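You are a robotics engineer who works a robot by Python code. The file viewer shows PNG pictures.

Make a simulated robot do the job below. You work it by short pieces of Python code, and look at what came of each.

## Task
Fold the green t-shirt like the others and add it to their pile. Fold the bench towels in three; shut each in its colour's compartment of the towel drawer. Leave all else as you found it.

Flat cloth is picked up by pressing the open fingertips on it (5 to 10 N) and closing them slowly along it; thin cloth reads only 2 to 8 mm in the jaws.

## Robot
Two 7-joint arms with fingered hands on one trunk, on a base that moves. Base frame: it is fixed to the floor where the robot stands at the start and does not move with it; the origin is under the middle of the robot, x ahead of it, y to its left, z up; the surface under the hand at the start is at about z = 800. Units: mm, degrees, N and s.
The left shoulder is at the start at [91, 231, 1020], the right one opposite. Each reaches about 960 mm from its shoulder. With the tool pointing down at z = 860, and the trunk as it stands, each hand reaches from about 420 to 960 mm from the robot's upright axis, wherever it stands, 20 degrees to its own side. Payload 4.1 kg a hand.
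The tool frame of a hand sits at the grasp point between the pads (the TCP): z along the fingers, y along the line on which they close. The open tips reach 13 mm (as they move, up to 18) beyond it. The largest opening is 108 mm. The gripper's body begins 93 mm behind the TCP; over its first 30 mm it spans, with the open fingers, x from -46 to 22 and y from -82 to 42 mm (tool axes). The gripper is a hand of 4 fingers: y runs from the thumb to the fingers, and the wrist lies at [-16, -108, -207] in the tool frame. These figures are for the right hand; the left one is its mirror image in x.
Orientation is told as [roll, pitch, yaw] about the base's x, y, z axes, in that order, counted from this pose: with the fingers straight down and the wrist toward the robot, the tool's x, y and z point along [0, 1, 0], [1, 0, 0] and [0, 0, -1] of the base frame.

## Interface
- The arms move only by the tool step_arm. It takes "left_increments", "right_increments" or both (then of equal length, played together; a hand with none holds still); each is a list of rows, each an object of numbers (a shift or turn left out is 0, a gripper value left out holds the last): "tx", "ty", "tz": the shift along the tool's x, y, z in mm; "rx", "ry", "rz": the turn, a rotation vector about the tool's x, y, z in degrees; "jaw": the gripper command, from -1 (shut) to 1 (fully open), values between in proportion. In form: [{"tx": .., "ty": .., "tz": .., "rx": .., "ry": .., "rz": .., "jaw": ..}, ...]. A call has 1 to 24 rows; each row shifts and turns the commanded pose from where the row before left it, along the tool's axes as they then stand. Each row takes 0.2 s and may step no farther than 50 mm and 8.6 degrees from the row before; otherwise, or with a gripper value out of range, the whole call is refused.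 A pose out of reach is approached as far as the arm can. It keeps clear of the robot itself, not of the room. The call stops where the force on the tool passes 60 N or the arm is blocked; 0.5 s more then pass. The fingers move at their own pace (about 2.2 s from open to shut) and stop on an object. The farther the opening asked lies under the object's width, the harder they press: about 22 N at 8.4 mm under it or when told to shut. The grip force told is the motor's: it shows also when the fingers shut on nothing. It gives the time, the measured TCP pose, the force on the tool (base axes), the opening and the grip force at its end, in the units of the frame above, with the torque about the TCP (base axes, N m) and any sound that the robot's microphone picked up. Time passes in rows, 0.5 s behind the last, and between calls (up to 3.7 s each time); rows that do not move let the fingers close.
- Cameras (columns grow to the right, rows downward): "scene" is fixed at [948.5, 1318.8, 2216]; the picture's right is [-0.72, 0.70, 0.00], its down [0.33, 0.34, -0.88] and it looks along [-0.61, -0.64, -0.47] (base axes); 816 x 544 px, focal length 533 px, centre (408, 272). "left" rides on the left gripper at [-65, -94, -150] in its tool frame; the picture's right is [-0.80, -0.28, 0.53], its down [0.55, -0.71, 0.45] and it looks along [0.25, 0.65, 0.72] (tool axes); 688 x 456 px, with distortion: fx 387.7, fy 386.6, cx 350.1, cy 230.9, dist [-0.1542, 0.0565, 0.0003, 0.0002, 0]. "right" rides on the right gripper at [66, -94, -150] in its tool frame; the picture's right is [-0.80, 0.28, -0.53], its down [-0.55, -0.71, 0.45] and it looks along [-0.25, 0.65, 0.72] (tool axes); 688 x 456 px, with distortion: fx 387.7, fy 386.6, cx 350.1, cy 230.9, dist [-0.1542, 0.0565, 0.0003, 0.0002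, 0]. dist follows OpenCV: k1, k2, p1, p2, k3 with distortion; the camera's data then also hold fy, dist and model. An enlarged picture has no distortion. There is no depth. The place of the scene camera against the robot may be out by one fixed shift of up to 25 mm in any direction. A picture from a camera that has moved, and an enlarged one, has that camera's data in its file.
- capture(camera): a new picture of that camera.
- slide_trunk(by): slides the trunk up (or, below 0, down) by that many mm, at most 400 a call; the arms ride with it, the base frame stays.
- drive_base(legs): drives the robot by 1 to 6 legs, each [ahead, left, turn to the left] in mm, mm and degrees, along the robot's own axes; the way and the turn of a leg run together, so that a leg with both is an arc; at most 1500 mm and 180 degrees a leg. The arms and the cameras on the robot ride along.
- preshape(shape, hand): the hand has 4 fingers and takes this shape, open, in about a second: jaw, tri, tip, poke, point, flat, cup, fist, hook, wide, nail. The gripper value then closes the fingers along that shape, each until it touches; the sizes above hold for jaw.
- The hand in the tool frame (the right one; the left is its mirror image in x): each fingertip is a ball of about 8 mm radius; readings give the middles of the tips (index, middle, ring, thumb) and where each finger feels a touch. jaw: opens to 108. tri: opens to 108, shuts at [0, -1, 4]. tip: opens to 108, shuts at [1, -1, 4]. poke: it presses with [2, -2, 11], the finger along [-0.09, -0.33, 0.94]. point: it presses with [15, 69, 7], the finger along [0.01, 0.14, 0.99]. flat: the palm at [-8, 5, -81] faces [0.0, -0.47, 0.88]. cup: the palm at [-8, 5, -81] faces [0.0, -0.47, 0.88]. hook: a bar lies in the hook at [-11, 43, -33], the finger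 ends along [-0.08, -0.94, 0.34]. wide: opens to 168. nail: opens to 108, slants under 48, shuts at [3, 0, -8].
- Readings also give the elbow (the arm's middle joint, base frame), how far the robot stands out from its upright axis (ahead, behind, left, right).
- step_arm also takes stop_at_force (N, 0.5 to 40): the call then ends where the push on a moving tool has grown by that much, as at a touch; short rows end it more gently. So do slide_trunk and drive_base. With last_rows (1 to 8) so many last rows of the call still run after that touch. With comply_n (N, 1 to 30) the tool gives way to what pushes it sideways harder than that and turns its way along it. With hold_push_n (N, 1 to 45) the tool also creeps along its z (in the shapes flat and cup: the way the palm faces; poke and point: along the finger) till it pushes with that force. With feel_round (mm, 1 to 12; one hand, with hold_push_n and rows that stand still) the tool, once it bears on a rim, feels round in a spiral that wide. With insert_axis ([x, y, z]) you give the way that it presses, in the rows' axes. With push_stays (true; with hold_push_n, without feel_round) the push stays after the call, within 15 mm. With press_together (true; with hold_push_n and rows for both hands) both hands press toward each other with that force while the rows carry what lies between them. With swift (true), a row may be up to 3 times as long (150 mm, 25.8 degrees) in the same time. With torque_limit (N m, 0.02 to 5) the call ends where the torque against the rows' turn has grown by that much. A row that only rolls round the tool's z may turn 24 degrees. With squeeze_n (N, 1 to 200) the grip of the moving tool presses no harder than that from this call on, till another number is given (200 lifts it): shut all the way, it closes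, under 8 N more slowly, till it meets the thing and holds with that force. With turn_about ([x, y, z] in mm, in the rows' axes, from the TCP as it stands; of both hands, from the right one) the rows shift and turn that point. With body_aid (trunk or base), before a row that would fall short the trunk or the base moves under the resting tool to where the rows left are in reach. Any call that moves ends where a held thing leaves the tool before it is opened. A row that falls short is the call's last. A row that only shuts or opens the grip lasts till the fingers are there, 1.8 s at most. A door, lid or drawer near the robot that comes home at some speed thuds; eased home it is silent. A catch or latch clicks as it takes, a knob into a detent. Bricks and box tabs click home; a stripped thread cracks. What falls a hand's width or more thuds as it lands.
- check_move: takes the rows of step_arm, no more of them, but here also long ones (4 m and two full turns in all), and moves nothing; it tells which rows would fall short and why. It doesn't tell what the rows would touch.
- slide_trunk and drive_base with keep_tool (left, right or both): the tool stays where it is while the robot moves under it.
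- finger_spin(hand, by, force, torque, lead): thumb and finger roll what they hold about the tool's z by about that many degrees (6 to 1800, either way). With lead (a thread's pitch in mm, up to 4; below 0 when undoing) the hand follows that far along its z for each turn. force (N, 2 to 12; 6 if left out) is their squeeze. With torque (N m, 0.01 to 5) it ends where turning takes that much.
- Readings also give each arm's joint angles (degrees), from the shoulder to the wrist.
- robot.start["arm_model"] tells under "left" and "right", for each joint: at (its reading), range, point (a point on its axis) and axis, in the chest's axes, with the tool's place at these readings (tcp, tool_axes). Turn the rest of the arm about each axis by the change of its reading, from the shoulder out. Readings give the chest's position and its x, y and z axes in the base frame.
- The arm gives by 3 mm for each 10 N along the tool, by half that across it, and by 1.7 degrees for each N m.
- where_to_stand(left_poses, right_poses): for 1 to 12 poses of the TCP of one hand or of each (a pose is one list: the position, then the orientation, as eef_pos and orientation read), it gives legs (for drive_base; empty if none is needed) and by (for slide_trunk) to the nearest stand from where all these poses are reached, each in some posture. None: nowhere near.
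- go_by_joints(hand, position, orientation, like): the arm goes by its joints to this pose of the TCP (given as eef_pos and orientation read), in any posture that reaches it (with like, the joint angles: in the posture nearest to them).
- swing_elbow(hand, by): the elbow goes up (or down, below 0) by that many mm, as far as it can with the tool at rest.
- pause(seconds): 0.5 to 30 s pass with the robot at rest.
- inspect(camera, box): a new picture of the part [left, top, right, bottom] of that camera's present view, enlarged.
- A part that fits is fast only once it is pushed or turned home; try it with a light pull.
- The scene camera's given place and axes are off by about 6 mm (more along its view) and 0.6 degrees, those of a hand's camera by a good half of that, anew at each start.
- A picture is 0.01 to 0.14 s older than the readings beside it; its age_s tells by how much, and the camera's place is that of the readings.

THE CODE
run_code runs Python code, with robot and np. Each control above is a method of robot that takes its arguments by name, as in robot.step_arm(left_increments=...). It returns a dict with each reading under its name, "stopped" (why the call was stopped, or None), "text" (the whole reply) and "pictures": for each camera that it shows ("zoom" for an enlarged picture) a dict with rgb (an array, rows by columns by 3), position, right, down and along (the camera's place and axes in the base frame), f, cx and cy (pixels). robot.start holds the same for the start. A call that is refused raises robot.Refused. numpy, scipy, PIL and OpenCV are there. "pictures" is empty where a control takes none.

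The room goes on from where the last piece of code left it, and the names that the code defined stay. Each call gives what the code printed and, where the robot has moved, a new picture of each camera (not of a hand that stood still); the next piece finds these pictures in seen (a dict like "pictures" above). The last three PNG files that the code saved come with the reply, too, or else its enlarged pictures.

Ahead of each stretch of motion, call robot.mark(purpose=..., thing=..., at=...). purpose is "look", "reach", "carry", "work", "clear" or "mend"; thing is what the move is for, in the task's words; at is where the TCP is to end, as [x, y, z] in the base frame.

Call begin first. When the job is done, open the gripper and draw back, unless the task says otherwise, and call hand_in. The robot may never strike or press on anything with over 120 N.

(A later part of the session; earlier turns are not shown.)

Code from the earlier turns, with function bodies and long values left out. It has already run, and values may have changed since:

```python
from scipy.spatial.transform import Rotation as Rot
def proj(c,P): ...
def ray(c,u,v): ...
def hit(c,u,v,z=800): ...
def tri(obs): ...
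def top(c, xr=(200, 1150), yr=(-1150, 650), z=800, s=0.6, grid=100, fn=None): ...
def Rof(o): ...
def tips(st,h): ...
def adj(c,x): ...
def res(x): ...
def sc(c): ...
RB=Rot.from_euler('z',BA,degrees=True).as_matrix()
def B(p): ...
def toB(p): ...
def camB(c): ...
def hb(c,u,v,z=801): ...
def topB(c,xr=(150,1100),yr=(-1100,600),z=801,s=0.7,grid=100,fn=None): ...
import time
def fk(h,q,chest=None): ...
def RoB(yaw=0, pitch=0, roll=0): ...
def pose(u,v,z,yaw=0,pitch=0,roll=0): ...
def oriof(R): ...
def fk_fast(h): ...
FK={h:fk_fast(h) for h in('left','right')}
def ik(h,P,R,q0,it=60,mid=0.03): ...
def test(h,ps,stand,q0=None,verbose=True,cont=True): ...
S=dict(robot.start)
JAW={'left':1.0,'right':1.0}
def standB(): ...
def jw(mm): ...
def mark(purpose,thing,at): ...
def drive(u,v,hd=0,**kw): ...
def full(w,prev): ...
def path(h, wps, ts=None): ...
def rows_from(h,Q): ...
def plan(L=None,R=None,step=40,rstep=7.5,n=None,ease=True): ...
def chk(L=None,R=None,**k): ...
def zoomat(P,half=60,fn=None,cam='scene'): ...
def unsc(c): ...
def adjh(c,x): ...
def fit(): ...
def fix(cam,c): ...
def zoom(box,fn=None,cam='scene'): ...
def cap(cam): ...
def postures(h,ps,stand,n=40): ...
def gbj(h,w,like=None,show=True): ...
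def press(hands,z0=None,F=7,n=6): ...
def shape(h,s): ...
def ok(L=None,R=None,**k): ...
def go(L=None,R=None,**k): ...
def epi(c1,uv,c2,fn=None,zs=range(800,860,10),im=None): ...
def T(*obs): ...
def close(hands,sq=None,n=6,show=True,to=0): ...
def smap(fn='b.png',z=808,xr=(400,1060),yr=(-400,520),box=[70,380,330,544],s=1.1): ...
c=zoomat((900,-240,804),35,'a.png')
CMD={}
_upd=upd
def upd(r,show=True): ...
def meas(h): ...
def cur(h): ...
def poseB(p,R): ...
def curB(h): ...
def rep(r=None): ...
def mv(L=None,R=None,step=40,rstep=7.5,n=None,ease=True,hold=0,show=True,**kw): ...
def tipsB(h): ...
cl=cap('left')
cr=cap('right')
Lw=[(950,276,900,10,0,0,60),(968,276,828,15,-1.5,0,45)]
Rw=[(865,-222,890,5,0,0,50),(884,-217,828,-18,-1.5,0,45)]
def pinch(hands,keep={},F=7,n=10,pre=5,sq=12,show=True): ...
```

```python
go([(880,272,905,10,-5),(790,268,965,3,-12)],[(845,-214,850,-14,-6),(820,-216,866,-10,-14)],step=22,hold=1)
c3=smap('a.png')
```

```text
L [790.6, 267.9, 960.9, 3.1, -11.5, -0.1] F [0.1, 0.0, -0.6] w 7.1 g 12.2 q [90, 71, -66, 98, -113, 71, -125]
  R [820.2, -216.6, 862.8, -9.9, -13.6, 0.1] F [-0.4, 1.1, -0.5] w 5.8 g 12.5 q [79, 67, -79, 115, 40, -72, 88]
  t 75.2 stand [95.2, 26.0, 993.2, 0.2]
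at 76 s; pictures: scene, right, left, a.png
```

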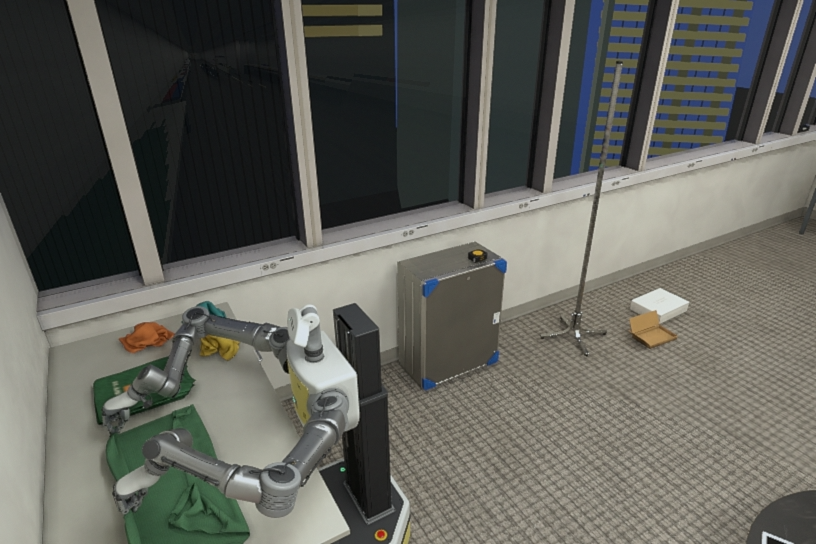

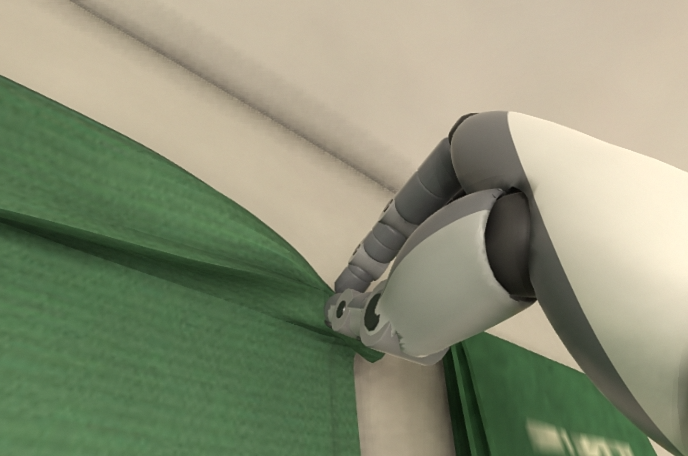

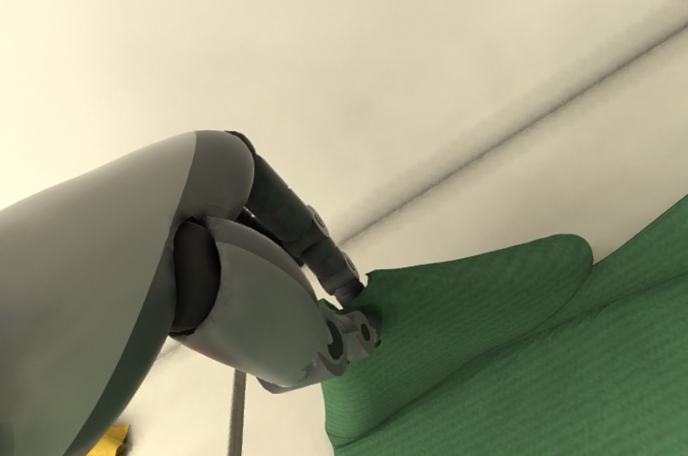

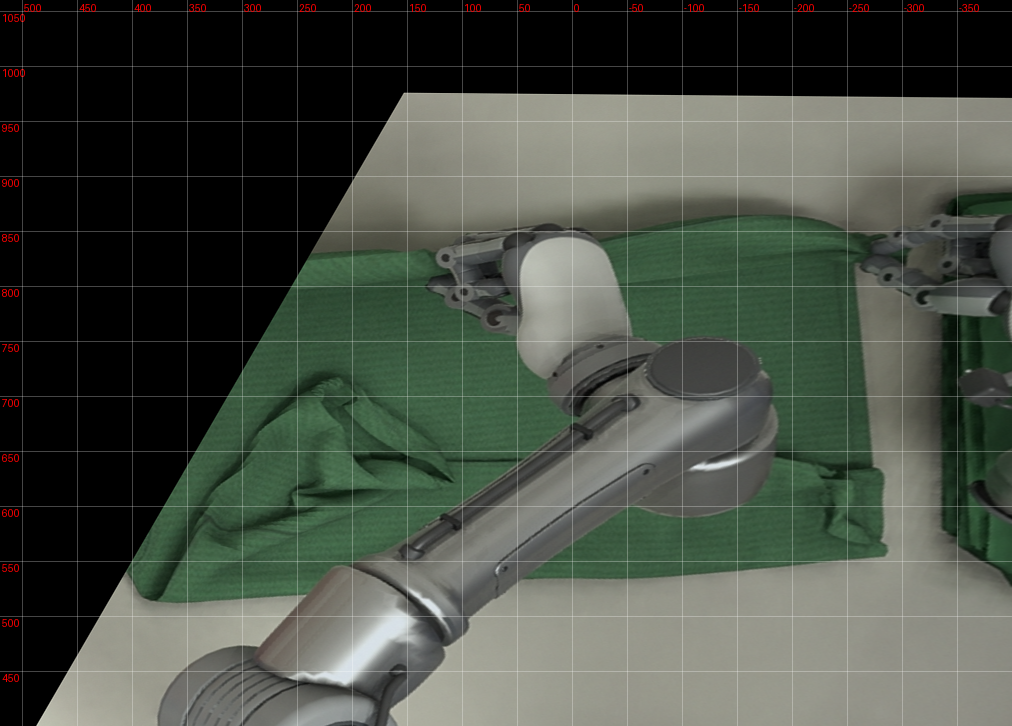

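```python
go([(710,258,915,-2,-20),(645,250,850,-5,-28)],[(798,-222,856,-5,-22),(780,-228,832,0,-30)],step=20,hold=1)
c3=smap('a.png');zoom([90,390,270,544],'b.png')
```

```text
STOPPED: stopped in row 7 (right hand): the held thing left the tool; the commanded pose is now the measured one
  L [712.5, 255.2, 909.2, -1.4, -19.5, -0.4] F [-0.9, 0.4, 0.3] w 7.0 g 11.7 q [83, 79, -64, 122, -126, 67, -110]
  R [799.4, -221.3, 848.6, -5.2, -21.6, 0.1] F [-0.2, 0.5, -0.2] w 0.0 g 6.8 q [72, 71, -79, 122, 25, -68, 92]
  t 77.5 stand [95.2, 26.0, 993.2, 0.2]
at 79 s; pictures: scene, right, left, a.png, b.png
```

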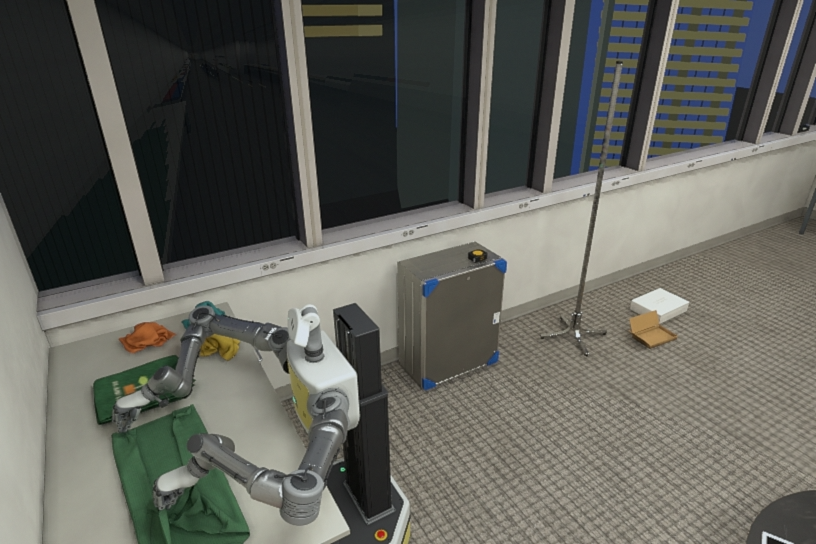

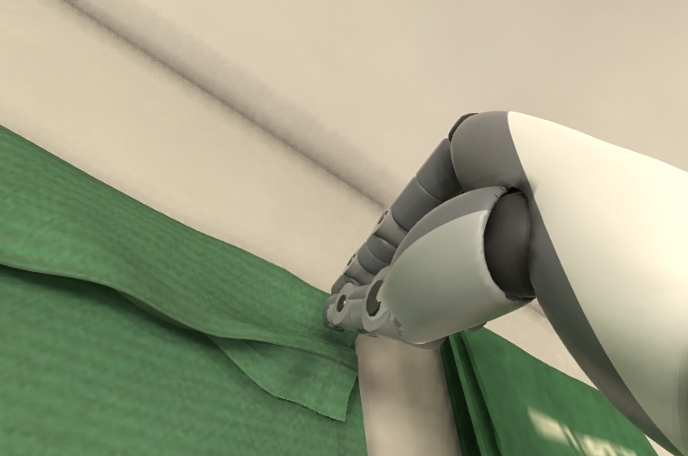

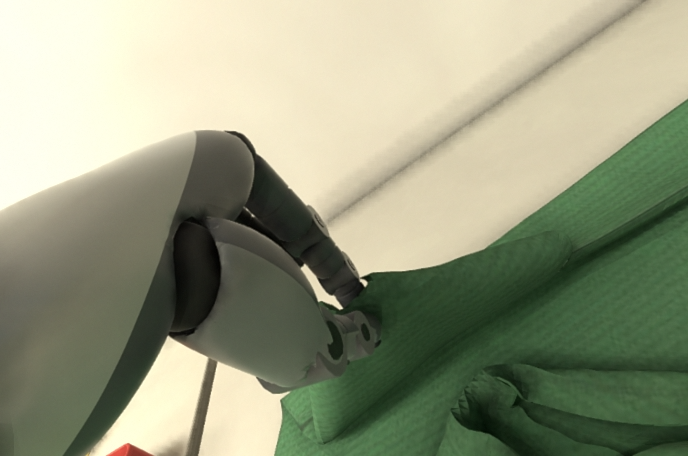

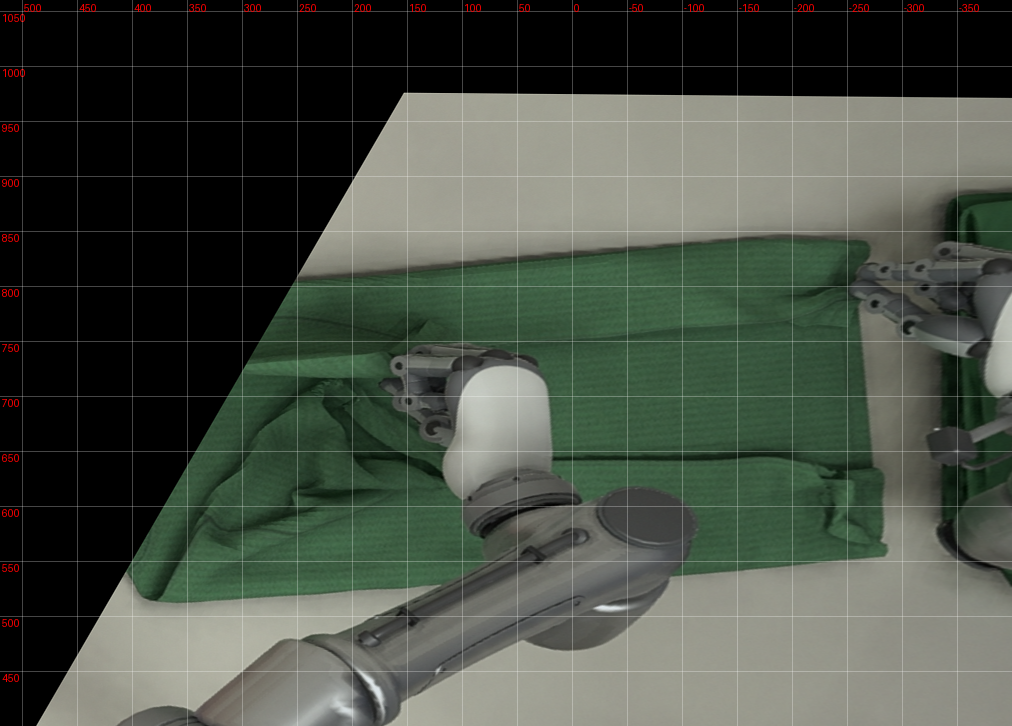

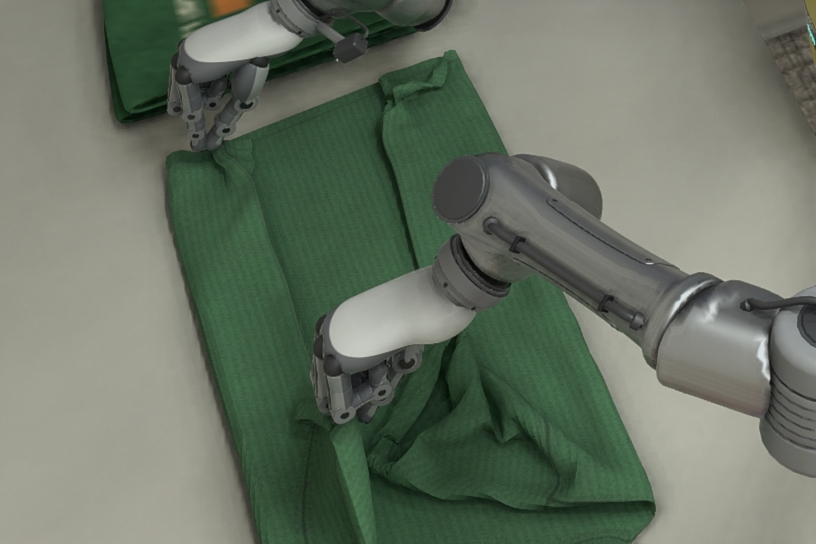

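```python
go([(670,252,880,-3,-25),(640,248,850,-5,-30)],[(790,-215,880,-3,-15,0,15),(770,-190,915,5,-8,0,30)],step=18,hold=1)
c3=smap('a.png');zoom([90,410,270,544],'b.png')
```

```text
L [636.5, 249.6, 849.4, -5.4, -30.0, -0.3] F [0.4, 0.1, 0.1] w 7.0 g 12.0 q [66, 82, -57, 144, -150, 72, -95]
  R [768.3, -190.1, 918.1, 5.0, -7.9, -0.1] F [-0.0, -0.7, 0.2] w 26.5 g 0.0 q [86, 73, -76, 122, 58, -66, 73]
  t 81.9 stand [95.2, 26.0, 993.0, 0.2]
at 83 s; pictures: scene, right, left, a.png, b.png
```

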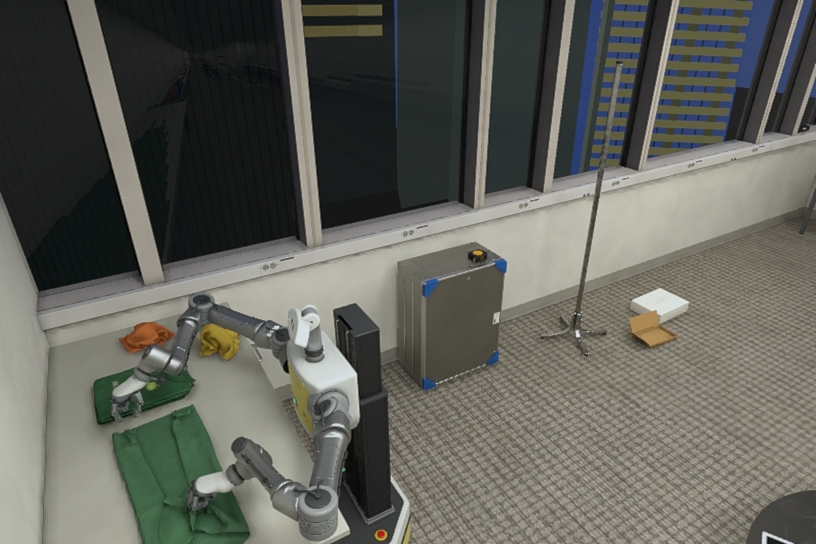

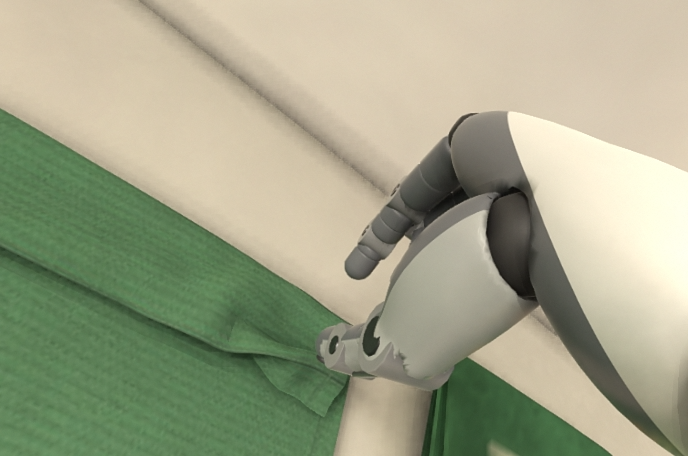

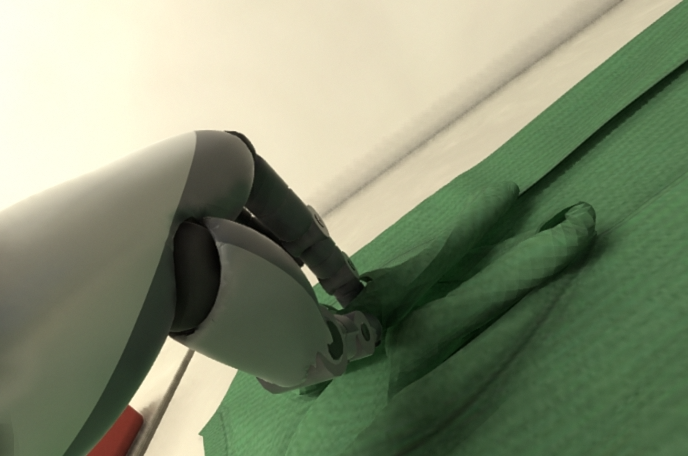

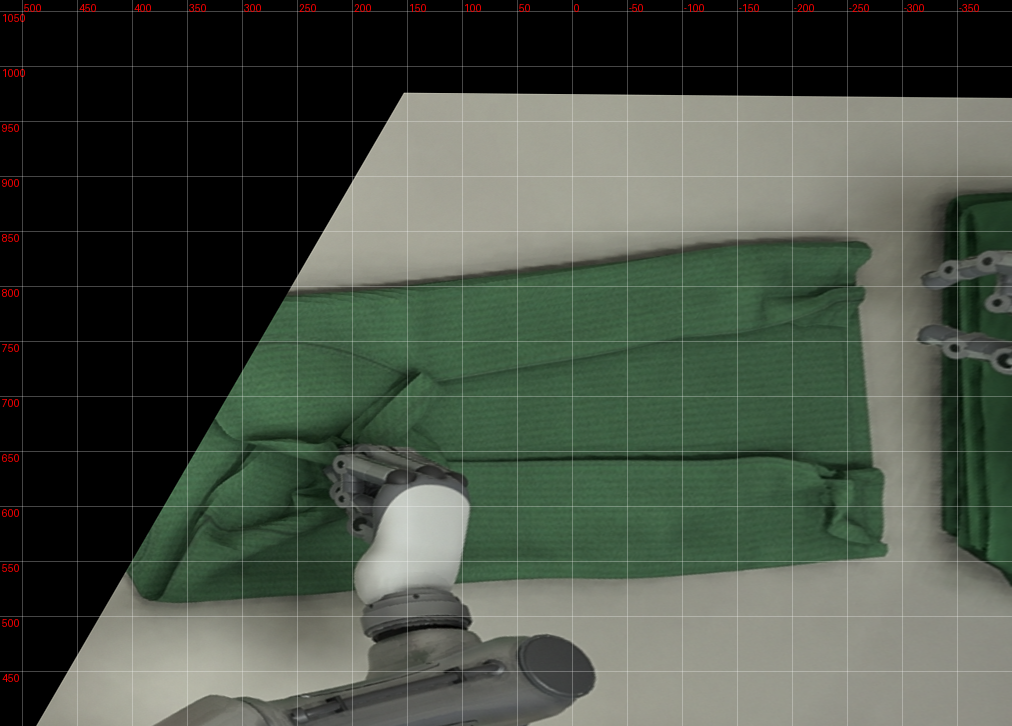

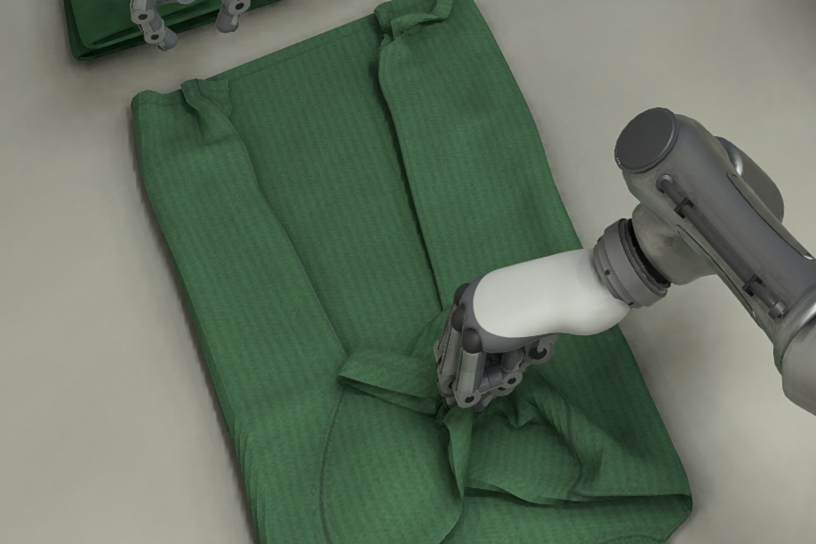

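```python
mark('clear','green t-shirt',(610,270,930))
go([(636,249,850,-5,-30,0,16),(628,249,856,-4,-24,0,32),(615,252,885,0,-12,0,40),(600,275,950,15,0,0,40)],step=25,hold=1)
c3=smap('a.png');zoom([90,410,270,544],'b.png')
cl=cap('left');topB(cl,xr=(450,900),yr=(100,550),z=808,s=1.6,grid=50,fn='c.png')
```

```text
L [596.8, 275.5, 950.1, 14.5, -0.4, 0.0] F [-0.1, -0.2, -1.3] w 40.1 g 0.1 q [76, 76, -39, 124, -104, 102, -106]
  R [768.4, -190.2, 917.9, 4.9, -7.9, -0.1] F [-0.5, -0.3, 0.3] w 28.0 g 0.0 q [86, 73, -76, 122, 58, -66, 73]
  t 84.8 stand [95.2, 26.0, 993.3, 0.2]
at 85 s; pictures: scene, left, a.png, b.png, c.png
```

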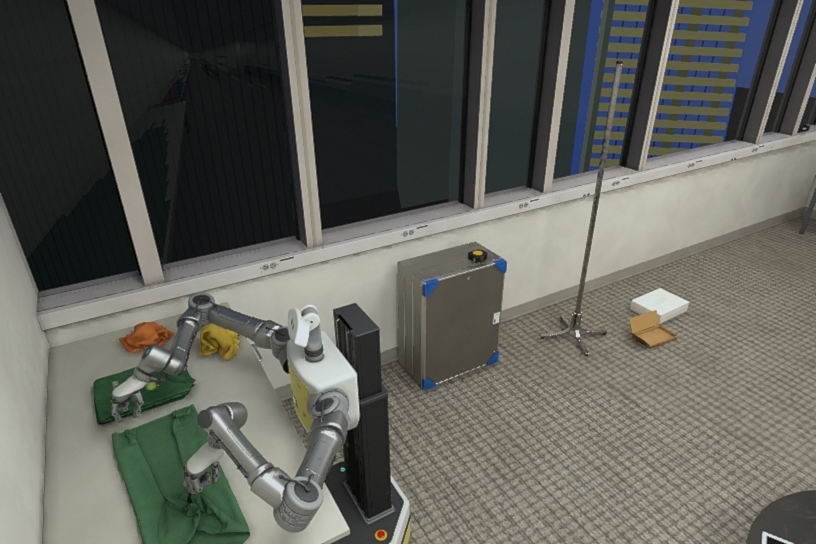

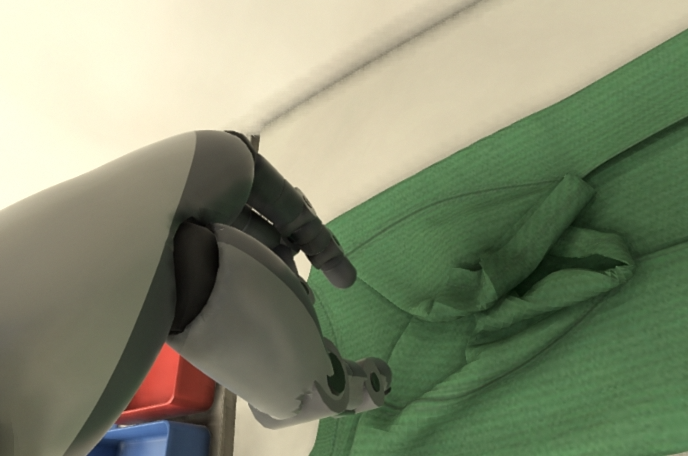

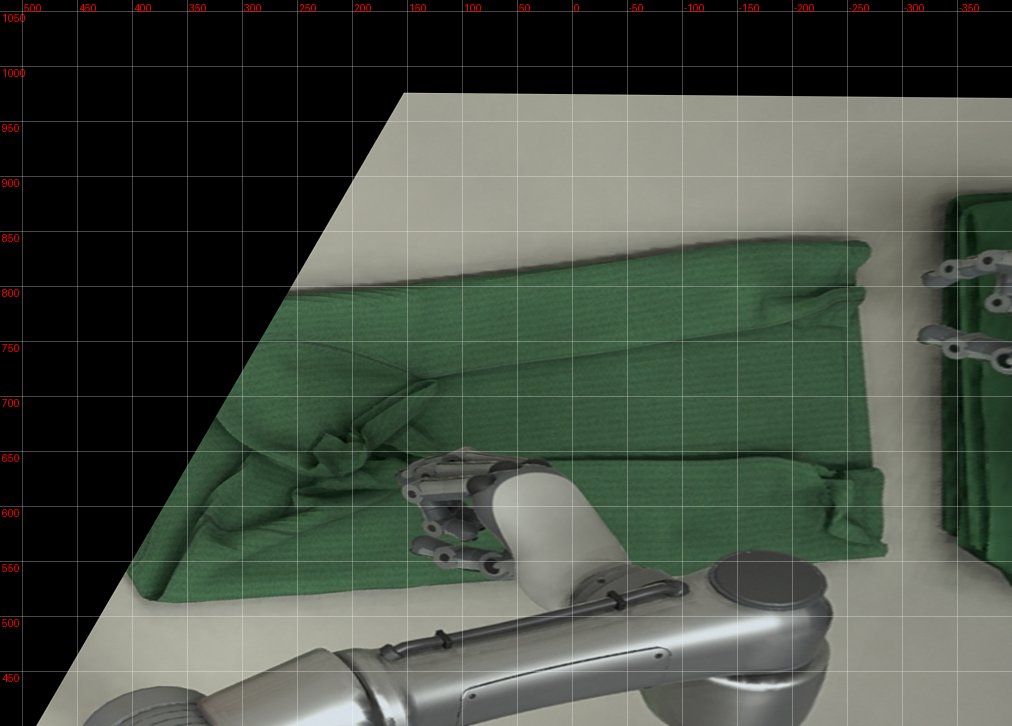

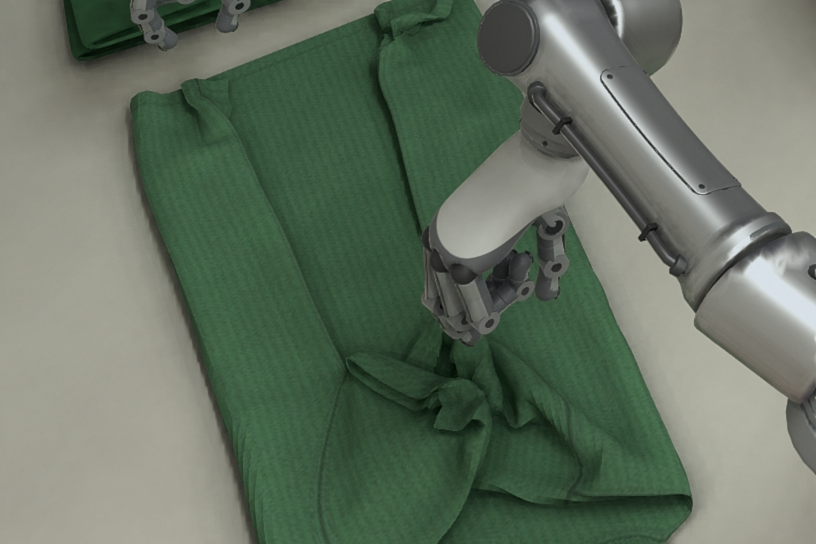

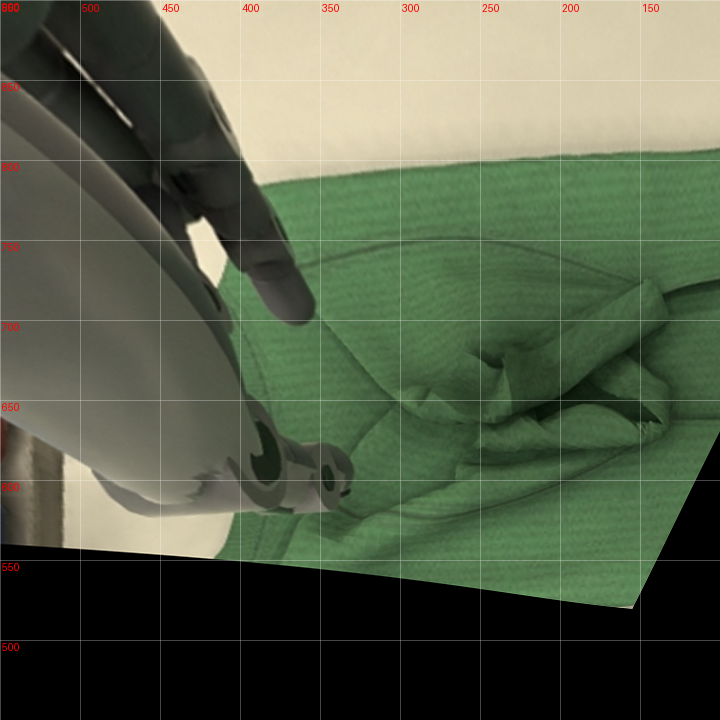

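```python
def track(h,ws,stand,q0,sub=2):
    Rc=RB@Rot.from_euler('z',stand[3],degrees=True).as_matrix();c=B(stand[:3]);q=np.array(q0,float);E=[];PT_=[];Qs=[]
    W=np.array([full(w,np.zeros(6)) for w in ws]);tt=np.linspace(0,len(W)-1,(len(W)-1)*sub+1)
    for t in tt:
        w=np.array([np.interp(t,np.arange(len(W)),W[:,i]) for i in range(6)]);P,R=pose(*w)
        q,e=ik(h,Rc.T@(P-c),Rc.T@R,q,it=40,mid=0.004);E.append(e);Qs.append(q)
        p,r,pts,_=FK[h](q);PT_.append(np.array([toB(Rc@x+c) for x in(pts[1],pts[3],pts[5],p)]))
    return np.array(E),np.array(PT_),np.array(Qs)
def segd(A,Bb):
    s=np.linspace(0,1,8)[:,None]
    a=np.concatenate([A[i]*(1-s)+A[i+1]*s for i in range(len(A)-1)]);b=np.concatenate([Bb[i]*(1-s)+Bb[i+1]*s for i in range(len(Bb)-1)])
    return np.linalg.norm(a[:,None]-b[None],axis=2).min()
qL=S['left_joint angles'];qR=S['right_joint angles']
res_=[]
t0=time.time()
for hd in (0,15,30):
  for su in (-20,50):
    for sv in (-150,-50,50):
      for yl,yr in ((90,70),(60,60)):
        Lp=[(535,372,815,yl,0,0),(550,60,1030,yl,-10,0),(572,-250,840,yl,-25,0)];Rp=[(765,378,815,yr,0,0),(785,70,1030,yr,-10,0),(812,-238,840,yr,-25,0)]
        st_=(su,sv,1030,hd)
        eL,pL,QL=track('left',Lp,st_,qL);eR,pR,QR=track('right',Rp,st_,qR)
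        res_.append((max(eL.max(),eR.max()),st_,yl,yr,eL.round(),eR.round(),round(min(segd(a,b) for a,b in zip(pL,pR)))))
res_.sort(key=lambda x:x[0])
for r_ in res_[:12]: print(r_[1:])
print(time.time()-t0)
```

```text
((50, -50, 1030, 15), 60, 60, array([ 0.,  0.,  0.,  0., 57.]), array([21.,  0.,  0.,  0.,  0.]), 154)
((50, 50, 1030, 0), 60, 60, array([ 0.,  0.,  0.,  0., 63.]), array([16.,  9.,  0.,  0.,  0.]), 21)
((50, -50, 1030, 0), 90, 70, array([ 0.,  0.,  0.,  0., 57.]), array([71.,  0., 34., 63., 49.]), 19)
((50, -50, 1030, 0), 60, 60, array([0., 0., 0., 0., 4.]), array([73.,  8.,  0.,  0.,  0.]), 18)
((-20, -50, 1030, 15), 60, 60, array([ 0.,  0.,  0.,  0., 69.]), array([56., 12., 44., 73., 57.]), 22)
((-20, 50, 1030, 0), 60, 60, array([ 0.,  0.,  0.,  0., 73.]), array([75.,  0., 20., 35.,  9.]), 15)
((50, -50, 1030, 15), 90, 70, array([ 0.,  0.,  0.,  0., 96.]), array([29.,  0.,  0.,  0.,  0.]), 135)
((50, -150, 1030, 15), 60, 60, array([0., 0., 0., 0., 0.]), array([100.,   0.,   0.,   0.,   0.]), 169)
((-20, -150, 1030, 30), 60, 60, array([ 0.,  0.,  0.,  0., 72.]), array([ 71.,  17.,  59., 101.,  95.]), 20)
((50, -150, 1030, 15), 90, 70, array([ 0.,  0.,  0.,  0., 40.]), array([106.,   0.,   0.,   0.,   0.]), 154)
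((-20, -50, 1030, 15), 90, 70, array([  0.,   0.,   0.,   8., 114.]), array([73.,  0.,  0.,  0.,  0.]), 114)
((-20, -150, 1030, 30), 90, 70, array([  0.,   0.,   0.,   6., 114.]), array([79.,  8., 47., 84., 74.]), 22)
7.4128618240356445
at 85 s; pictures: none, as the robot has not moved
```

```python
for st_ in [(30,100,1030,25),(0,100,1030,30),(30,150,1030,20),(10,60,1000,35)]:
  for yl,yr in ((94,75),):
    Lp=[(560,330,930,60,0,0),(535,372,815,yl,0,0),(545,225,975,yl,-8,0),(551,70,840,yl,-25,0)];Rp=[(765,300,930,55,0,0),(765,378,815,yr,0,0),(775,230,975,yr,-8,0),(791,82,840,yr,-25,0)]
    eL,pL,QL=track('left',Lp,st_,qL);eR,pR,QR=track('right',Rp,st_,qR)
    print(st_,eL.round(),eR.round(),[round(segd(a,b)) for a,b in zip(pL,pR)]);print(QL[[2,-1]].round(),QR[[2,-1]].round(),pL[-1].round(),pR[-1].round())
zz=zoom([270,300,400,440],'a.png')
```

```text
(30, 100, 1030, 25) [ 0.  0.  0.  0.  0.  0. 40.] [0. 0. 0. 0. 0. 0. 0.] [205, 213, 197, 191, 180, 157, 180]
[[  94.   27.  -83.   86. -104.  112.  -37.]
 [ 125.  -20. -105.   45.  -76.  112.  -38.]] [[ 83.  40. -77.  77.  89. -47.   4.]
 [ 52.  81. -53.  99. 125. -31. -41.]] [[   9.  345. 1063.]
 [ 349.  184. 1138.]
 [ 516.  -74. 1012.]
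 [ 540.   90.  846.]] [[ 205.  -77. 1039.]
 [ 502. -321. 1040.]
 [ 759. -101.  982.]
 [ 791.   82.  840.]]
(0, 100, 1030, 30) [ 0.  0.  0.  0.  0.  2. 67.] [0. 0. 0. 0. 0. 0. 0.] [205, 208, 192, 186, 171, 150, 201]
[[  94.   18.  -80.   73. -110.  112.  -47.]
 [ 121.  -20.  -92.   44.  -91.  112.  -41.]] [[ 81.  46. -77.  75.  92. -48.   0.]
 [ 49.  85. -51.  94. 134. -33. -49.]] [[ -42.  343. 1061.]
 [ 315.  217. 1125.]
 [ 491.  -46. 1026.]
 [ 529.  105.  852.]] [[ 190.  -62. 1038.]
 [ 489. -302. 1050.]
 [ 759. -101.  982.]
 [ 791.   82.  840.]]
(30, 150, 1030, 20) [ 0.  0.  0.  0.  0.  0. 50.] [0. 0. 0. 0. 0. 0. 0.] [205, 207, 192, 184, 168, 143, 173]
[[  95.   27.  -85.   88.  -99.  112.  -30.]
 [ 124.  -20. -106.   43.  -72.  112.  -36.]] [[ 83.  39. -77.  78.  91. -48.   1.]
 [ 53.  76. -50.  94. 128. -38. -47.]] [[  30.  396. 1063.]
 [ 356.  207. 1137.]
 [ 511.  -62. 1018.]
 [ 538.   96.  847.]] [[ 189.  -42. 1039.]
 [ 479. -294. 1026.]
 [ 759. -101.  982.]
 [ 791.   82.  840.]]
(10, 60, 1000, 35) [ 0.  0.  0.  0.  0.  0. 55.] [0. 0. 0. 0. 0. 0. 0.] [205, 214, 199, 193, 182, 160, 197]
[[  96.   17.  -77.   72. -111.  112.  -53.]
 [ 126.  -20.  -93.   46.  -89.  112.  -45.]] [[ 82.  50. -76.  78.  91. -49.   6.]
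 [ 51.  93. -54. 101. 135. -28. -44.]] [[ -54.  298. 1033.]
 [ 305.  189. 1119.]
 [ 497.  -62. 1018.]
 [ 531.   97.  850.]] [[ 213.  -84. 1009.]
 [ 510. -324. 1058.]
 [ 759. -101.  982.]
 [ 791.   82.  840.]]
at 85 s; pictures: a.png
```

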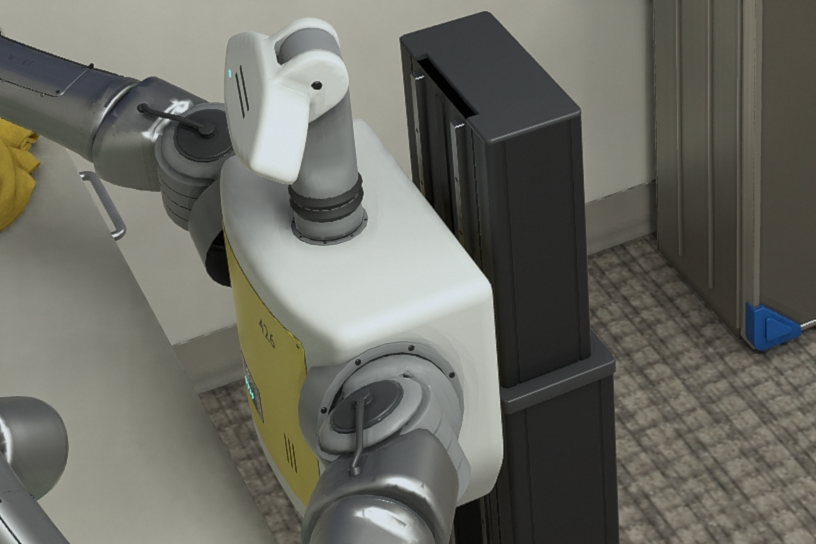

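```python
mark('reach','green t-shirt',(535,365,830))
drive(15,80,25,keep_tool='left')
Lw=[(545,345,915,55,0,0,40)];Rw=[(760,320,915,62,0,0,40)]
go(Lw,Rw,step=40,hold=1)
cl=cap('left');topB(cl,xr=(450,900),yr=(200,550),z=808,s=1.6,grid=50,fn='a.png')
cr=cap('right');topB(cr,xr=(450,900),yr=(200,550),z=808,s=1.6,grid=50,fn='b.png')
```

```text
L [598.8, 271.5, 951.6, 14.6, -0.4, 0.1] F [-0.1, -0.4, 0.1] w 40.1 g 0.0 q [93, 31, -53, 90, -118, 95, -118]
  R [717.9, 161.7, 917.8, 29.6, -7.8, -0.1] F [-0.1, 0.9, 0.8] w 28.0 g 0.1 q [86, 73, -76, 122, 58, -67, 73]
  t 88.8 stand [14.3, 82.9, 992.9, 24.5]
  L [544.0, 347.0, 913.6, 54.7, 0.0, -0.4] F [0.4, 1.1, -0.5] w 40.1 g 0.2 q [102, 38, -73, 96, -108, 104, -75]
  R [760.8, 321.0, 917.2, 61.7, -0.3, 0.1] F [-0.3, -0.2, 0.1] w 40.6 g 0.0 q [92, 48, -74, 85, 87, -58, 22]
  t 91.4 stand [14.4, 82.8, 993.0, 24.5]
at 91 s; pictures: scene, right, left, a.png, b.png
```

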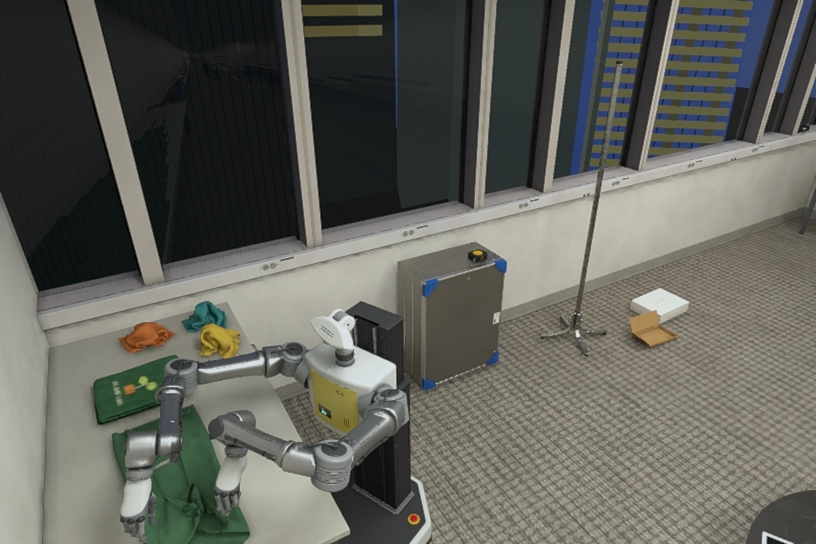

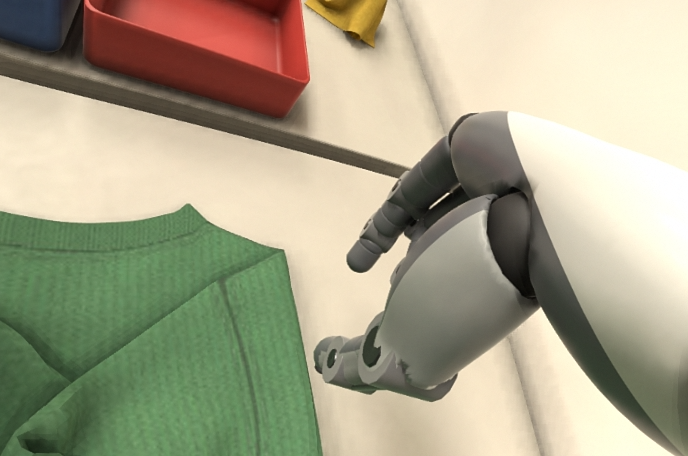

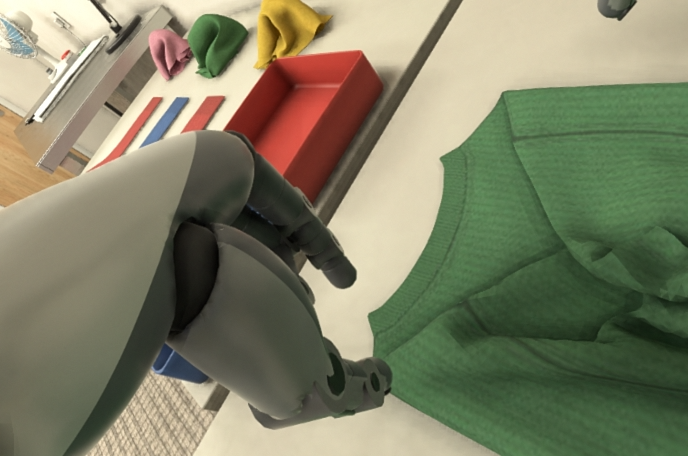

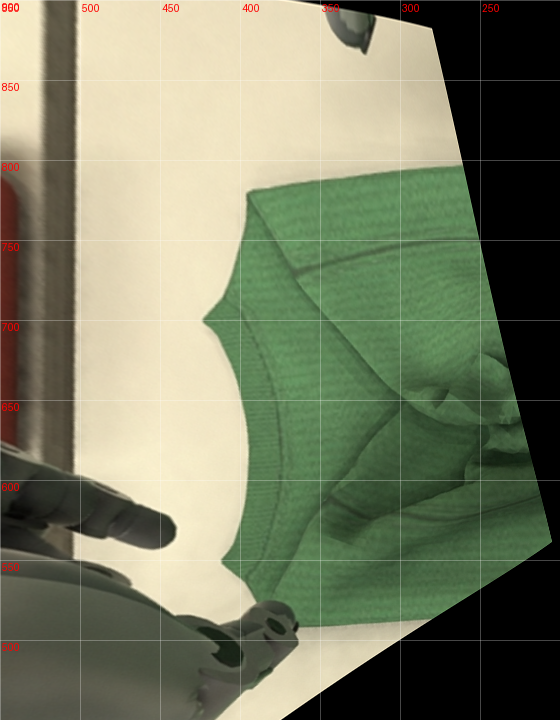

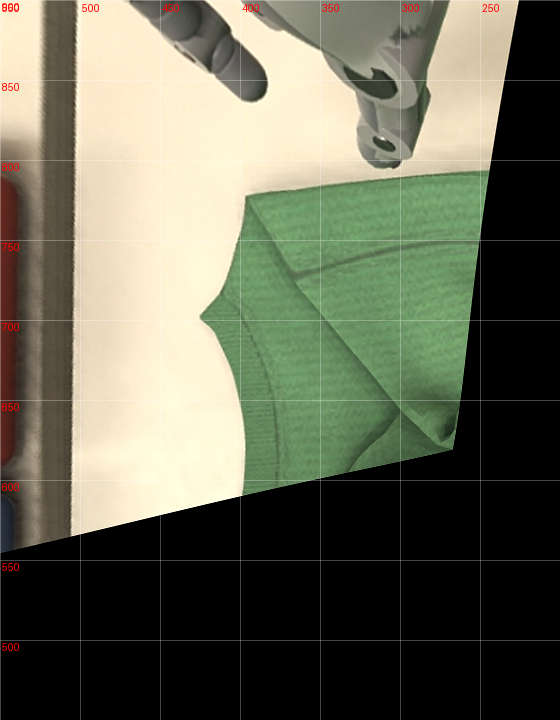

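```python
Lw=[(532,358,870,72,0,0,46),(530,359,830,76,0,0,46)];Rw=[(753,360,870,72,0,0,46),(751,367,830,76,0,0,46)]
print(ok(Lw+[(545,225,975,70,-8),(548,130,850,65,-22)],Rw+[(765,235,975,74,-8),(770,140,850,72,-22)]))
go(Lw,Rw,step=30,hold=1)
print(tipsB('left')[[0,3]],tipsB('right')[[0,3]])
```

```text
True
  L [529.9, 360.7, 831.1, 76.0, 0.0, -0.1] F [-0.2, 0.1, 0.7] w 45.4 g 0.1 q [106, 34, -92, 94, -99, 99, -50]
  R [751.1, 368.7, 831.1, 75.7, 0.0, 0.0] F [-0.3, -0.1, -0.3] w 46.0 g 0.0 q [86, 40, -73, 76, 91, -53, 4]
  t 93.1 stand [14.4, 82.8, 992.6, 24.5]
[[537.3 391.2 826.5]
 [519.1 330.7 828.3]] [[758.5 398.8 826.9]
 [747.1 337.3 828.7]]
at 93 s; pictures: scene, right, left
```

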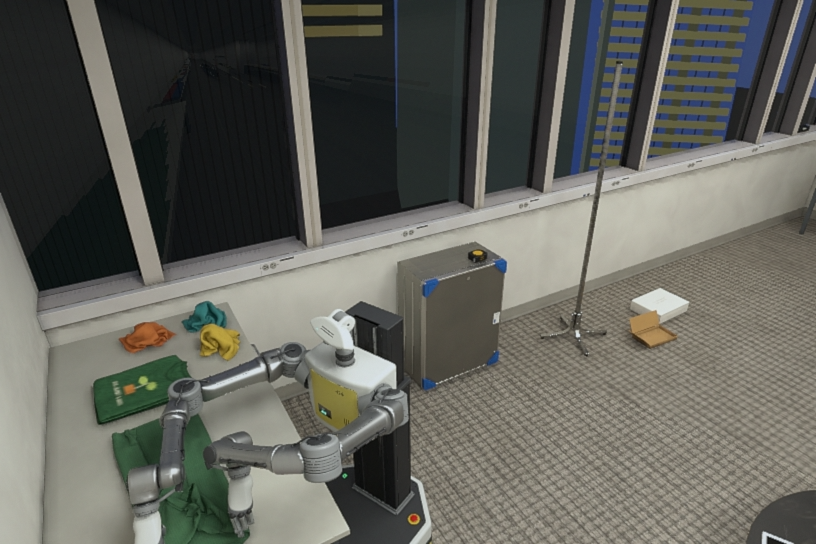

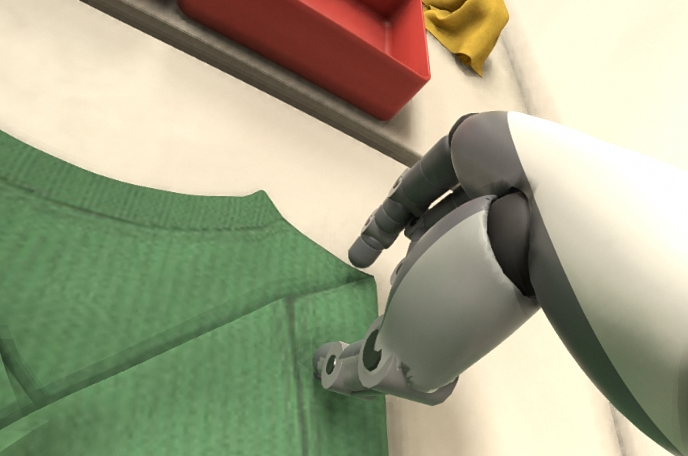

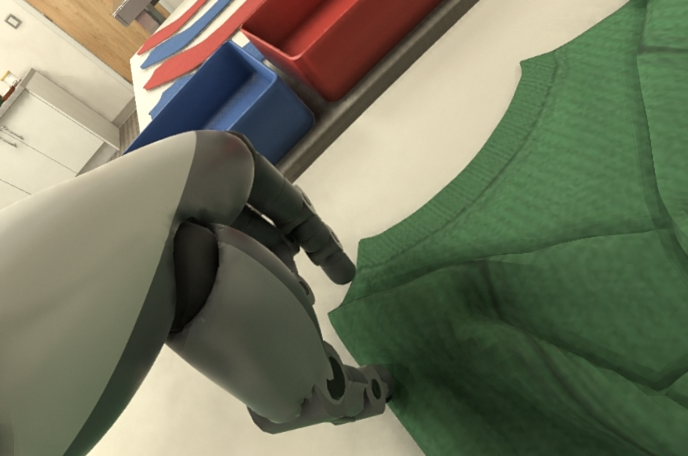

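```python
mark('work','green t-shirt',(545,225,975))
mv([(533,358,820,80)],[(751,363,820,76)],n=2,show=False)
pinch(['left','right'],{'left':-0.5,'right':-0.5},sq=16,pre=5)
print(tipsB('left')[[0,3]],tipsB('right')[[0,3]])
zoom([250,210,470,400],'a.png','left');zoom([230,210,450,400],'b.png','right')
```

```text
L [529.9, 350.2, 814.7, 79.8, 0.0, -0.1] F [-1.2, 2.3, 9.7] w 10.5 g 16.4 q [105, 31, -92, 91, -99, 100, -47]
  R [748.0, 352.9, 814.1, 75.6, -0.3, -0.1] F [0.4, 1.8, 7.1] w 12.7 g 16.2 q [84, 41, -73, 79, 89, -52, 4]
  t 97.7 stand [14.4, 82.8, 993.9, 24.5]
[[534.7 359.7 811.3]
 [530.2 343.3 813.7]] [[749.8 362.4 812.2]
 [745.3 344.8 813.7]]
at 98 s; pictures: scene, right, left, a.png, b.png
```

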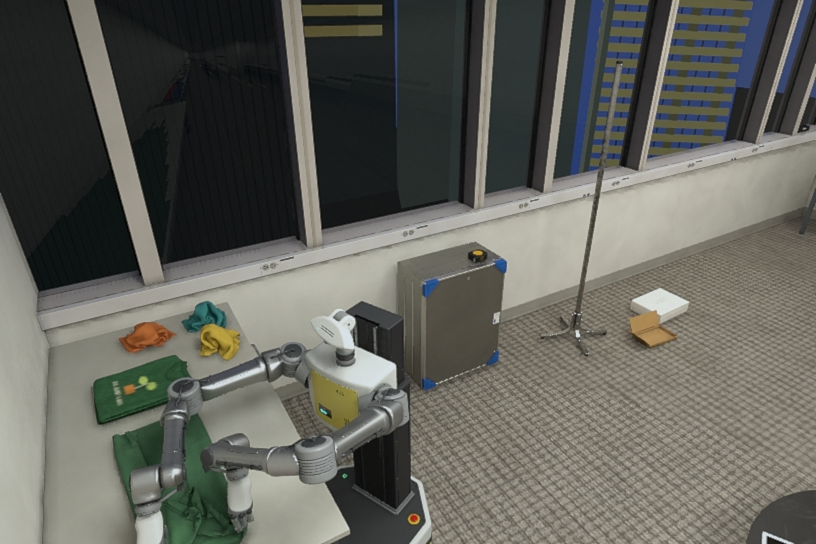

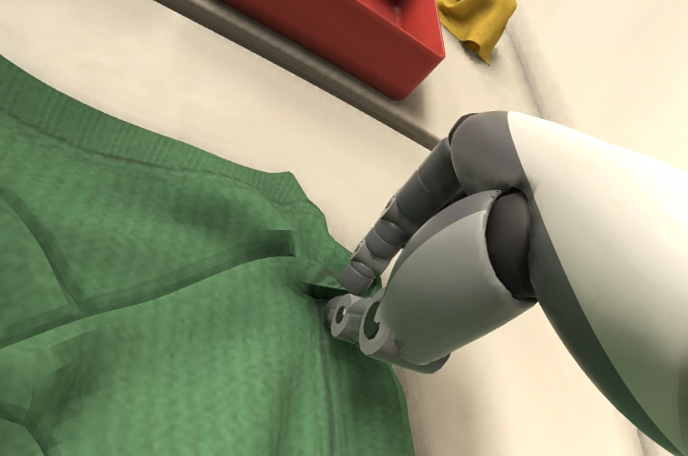

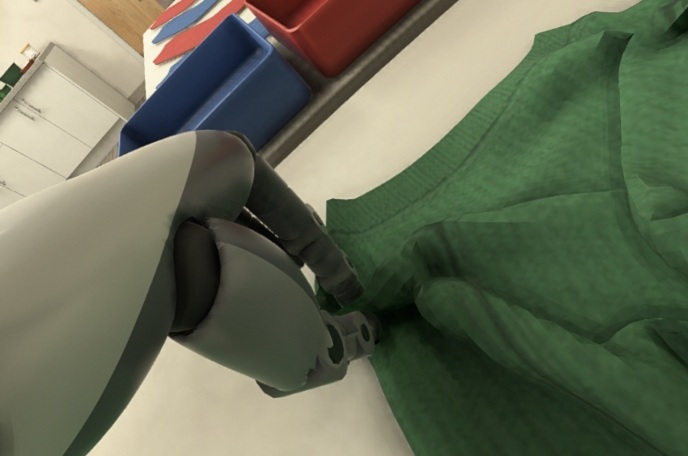

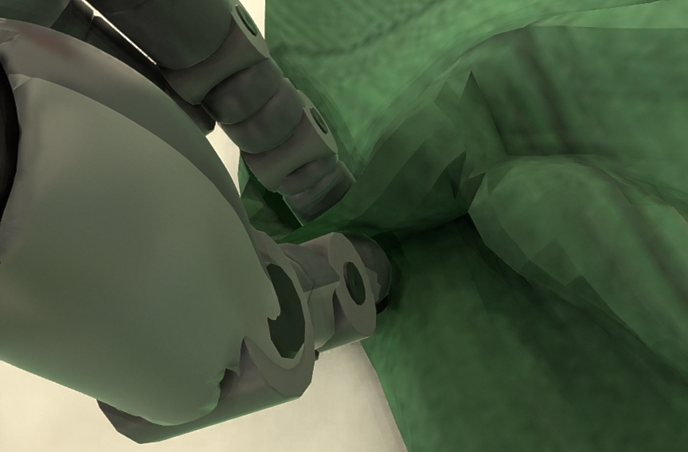

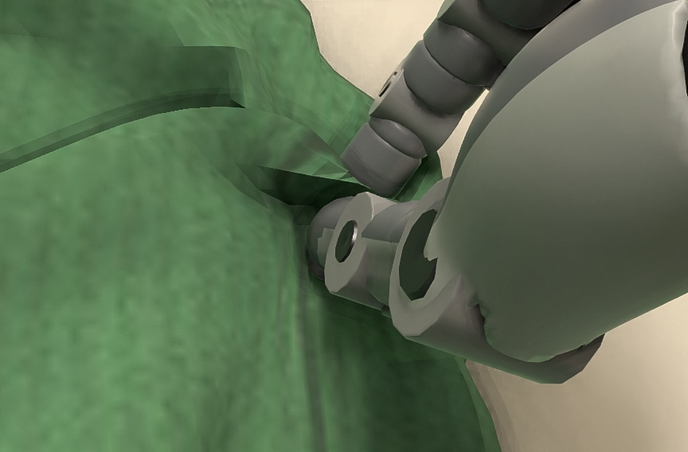

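```python
go([(531,335,845,79,0),(536,280,915,75,-4),(541,215,985,72,-8)],[(751,338,845,76,0),(757,288,915,75,-4),(763,226,985,74,-8)],step=24,hold=1)
c3=smap('a.png');zoom([90,380,290,544],'b.png')
```

```text
L [541.0, 215.0, 980.7, 72.0, -7.8, -0.2] F [-0.3, -0.5, 0.5] w 9.8 g 15.9 q [132, 18, -98, 78, -81, 102, -57]
  R [764.0, 229.3, 980.9, 74.3, -7.6, -0.2] F [0.0, 0.7, 0.2] w 5.6 g 16.1 q [88, 62, -62, 91, 101, -59, 0]
  t 101.4 stand [14.4, 82.8, 993.7, 24.5]
at 102 s; pictures: scene, right, left, a.png, b.png
```

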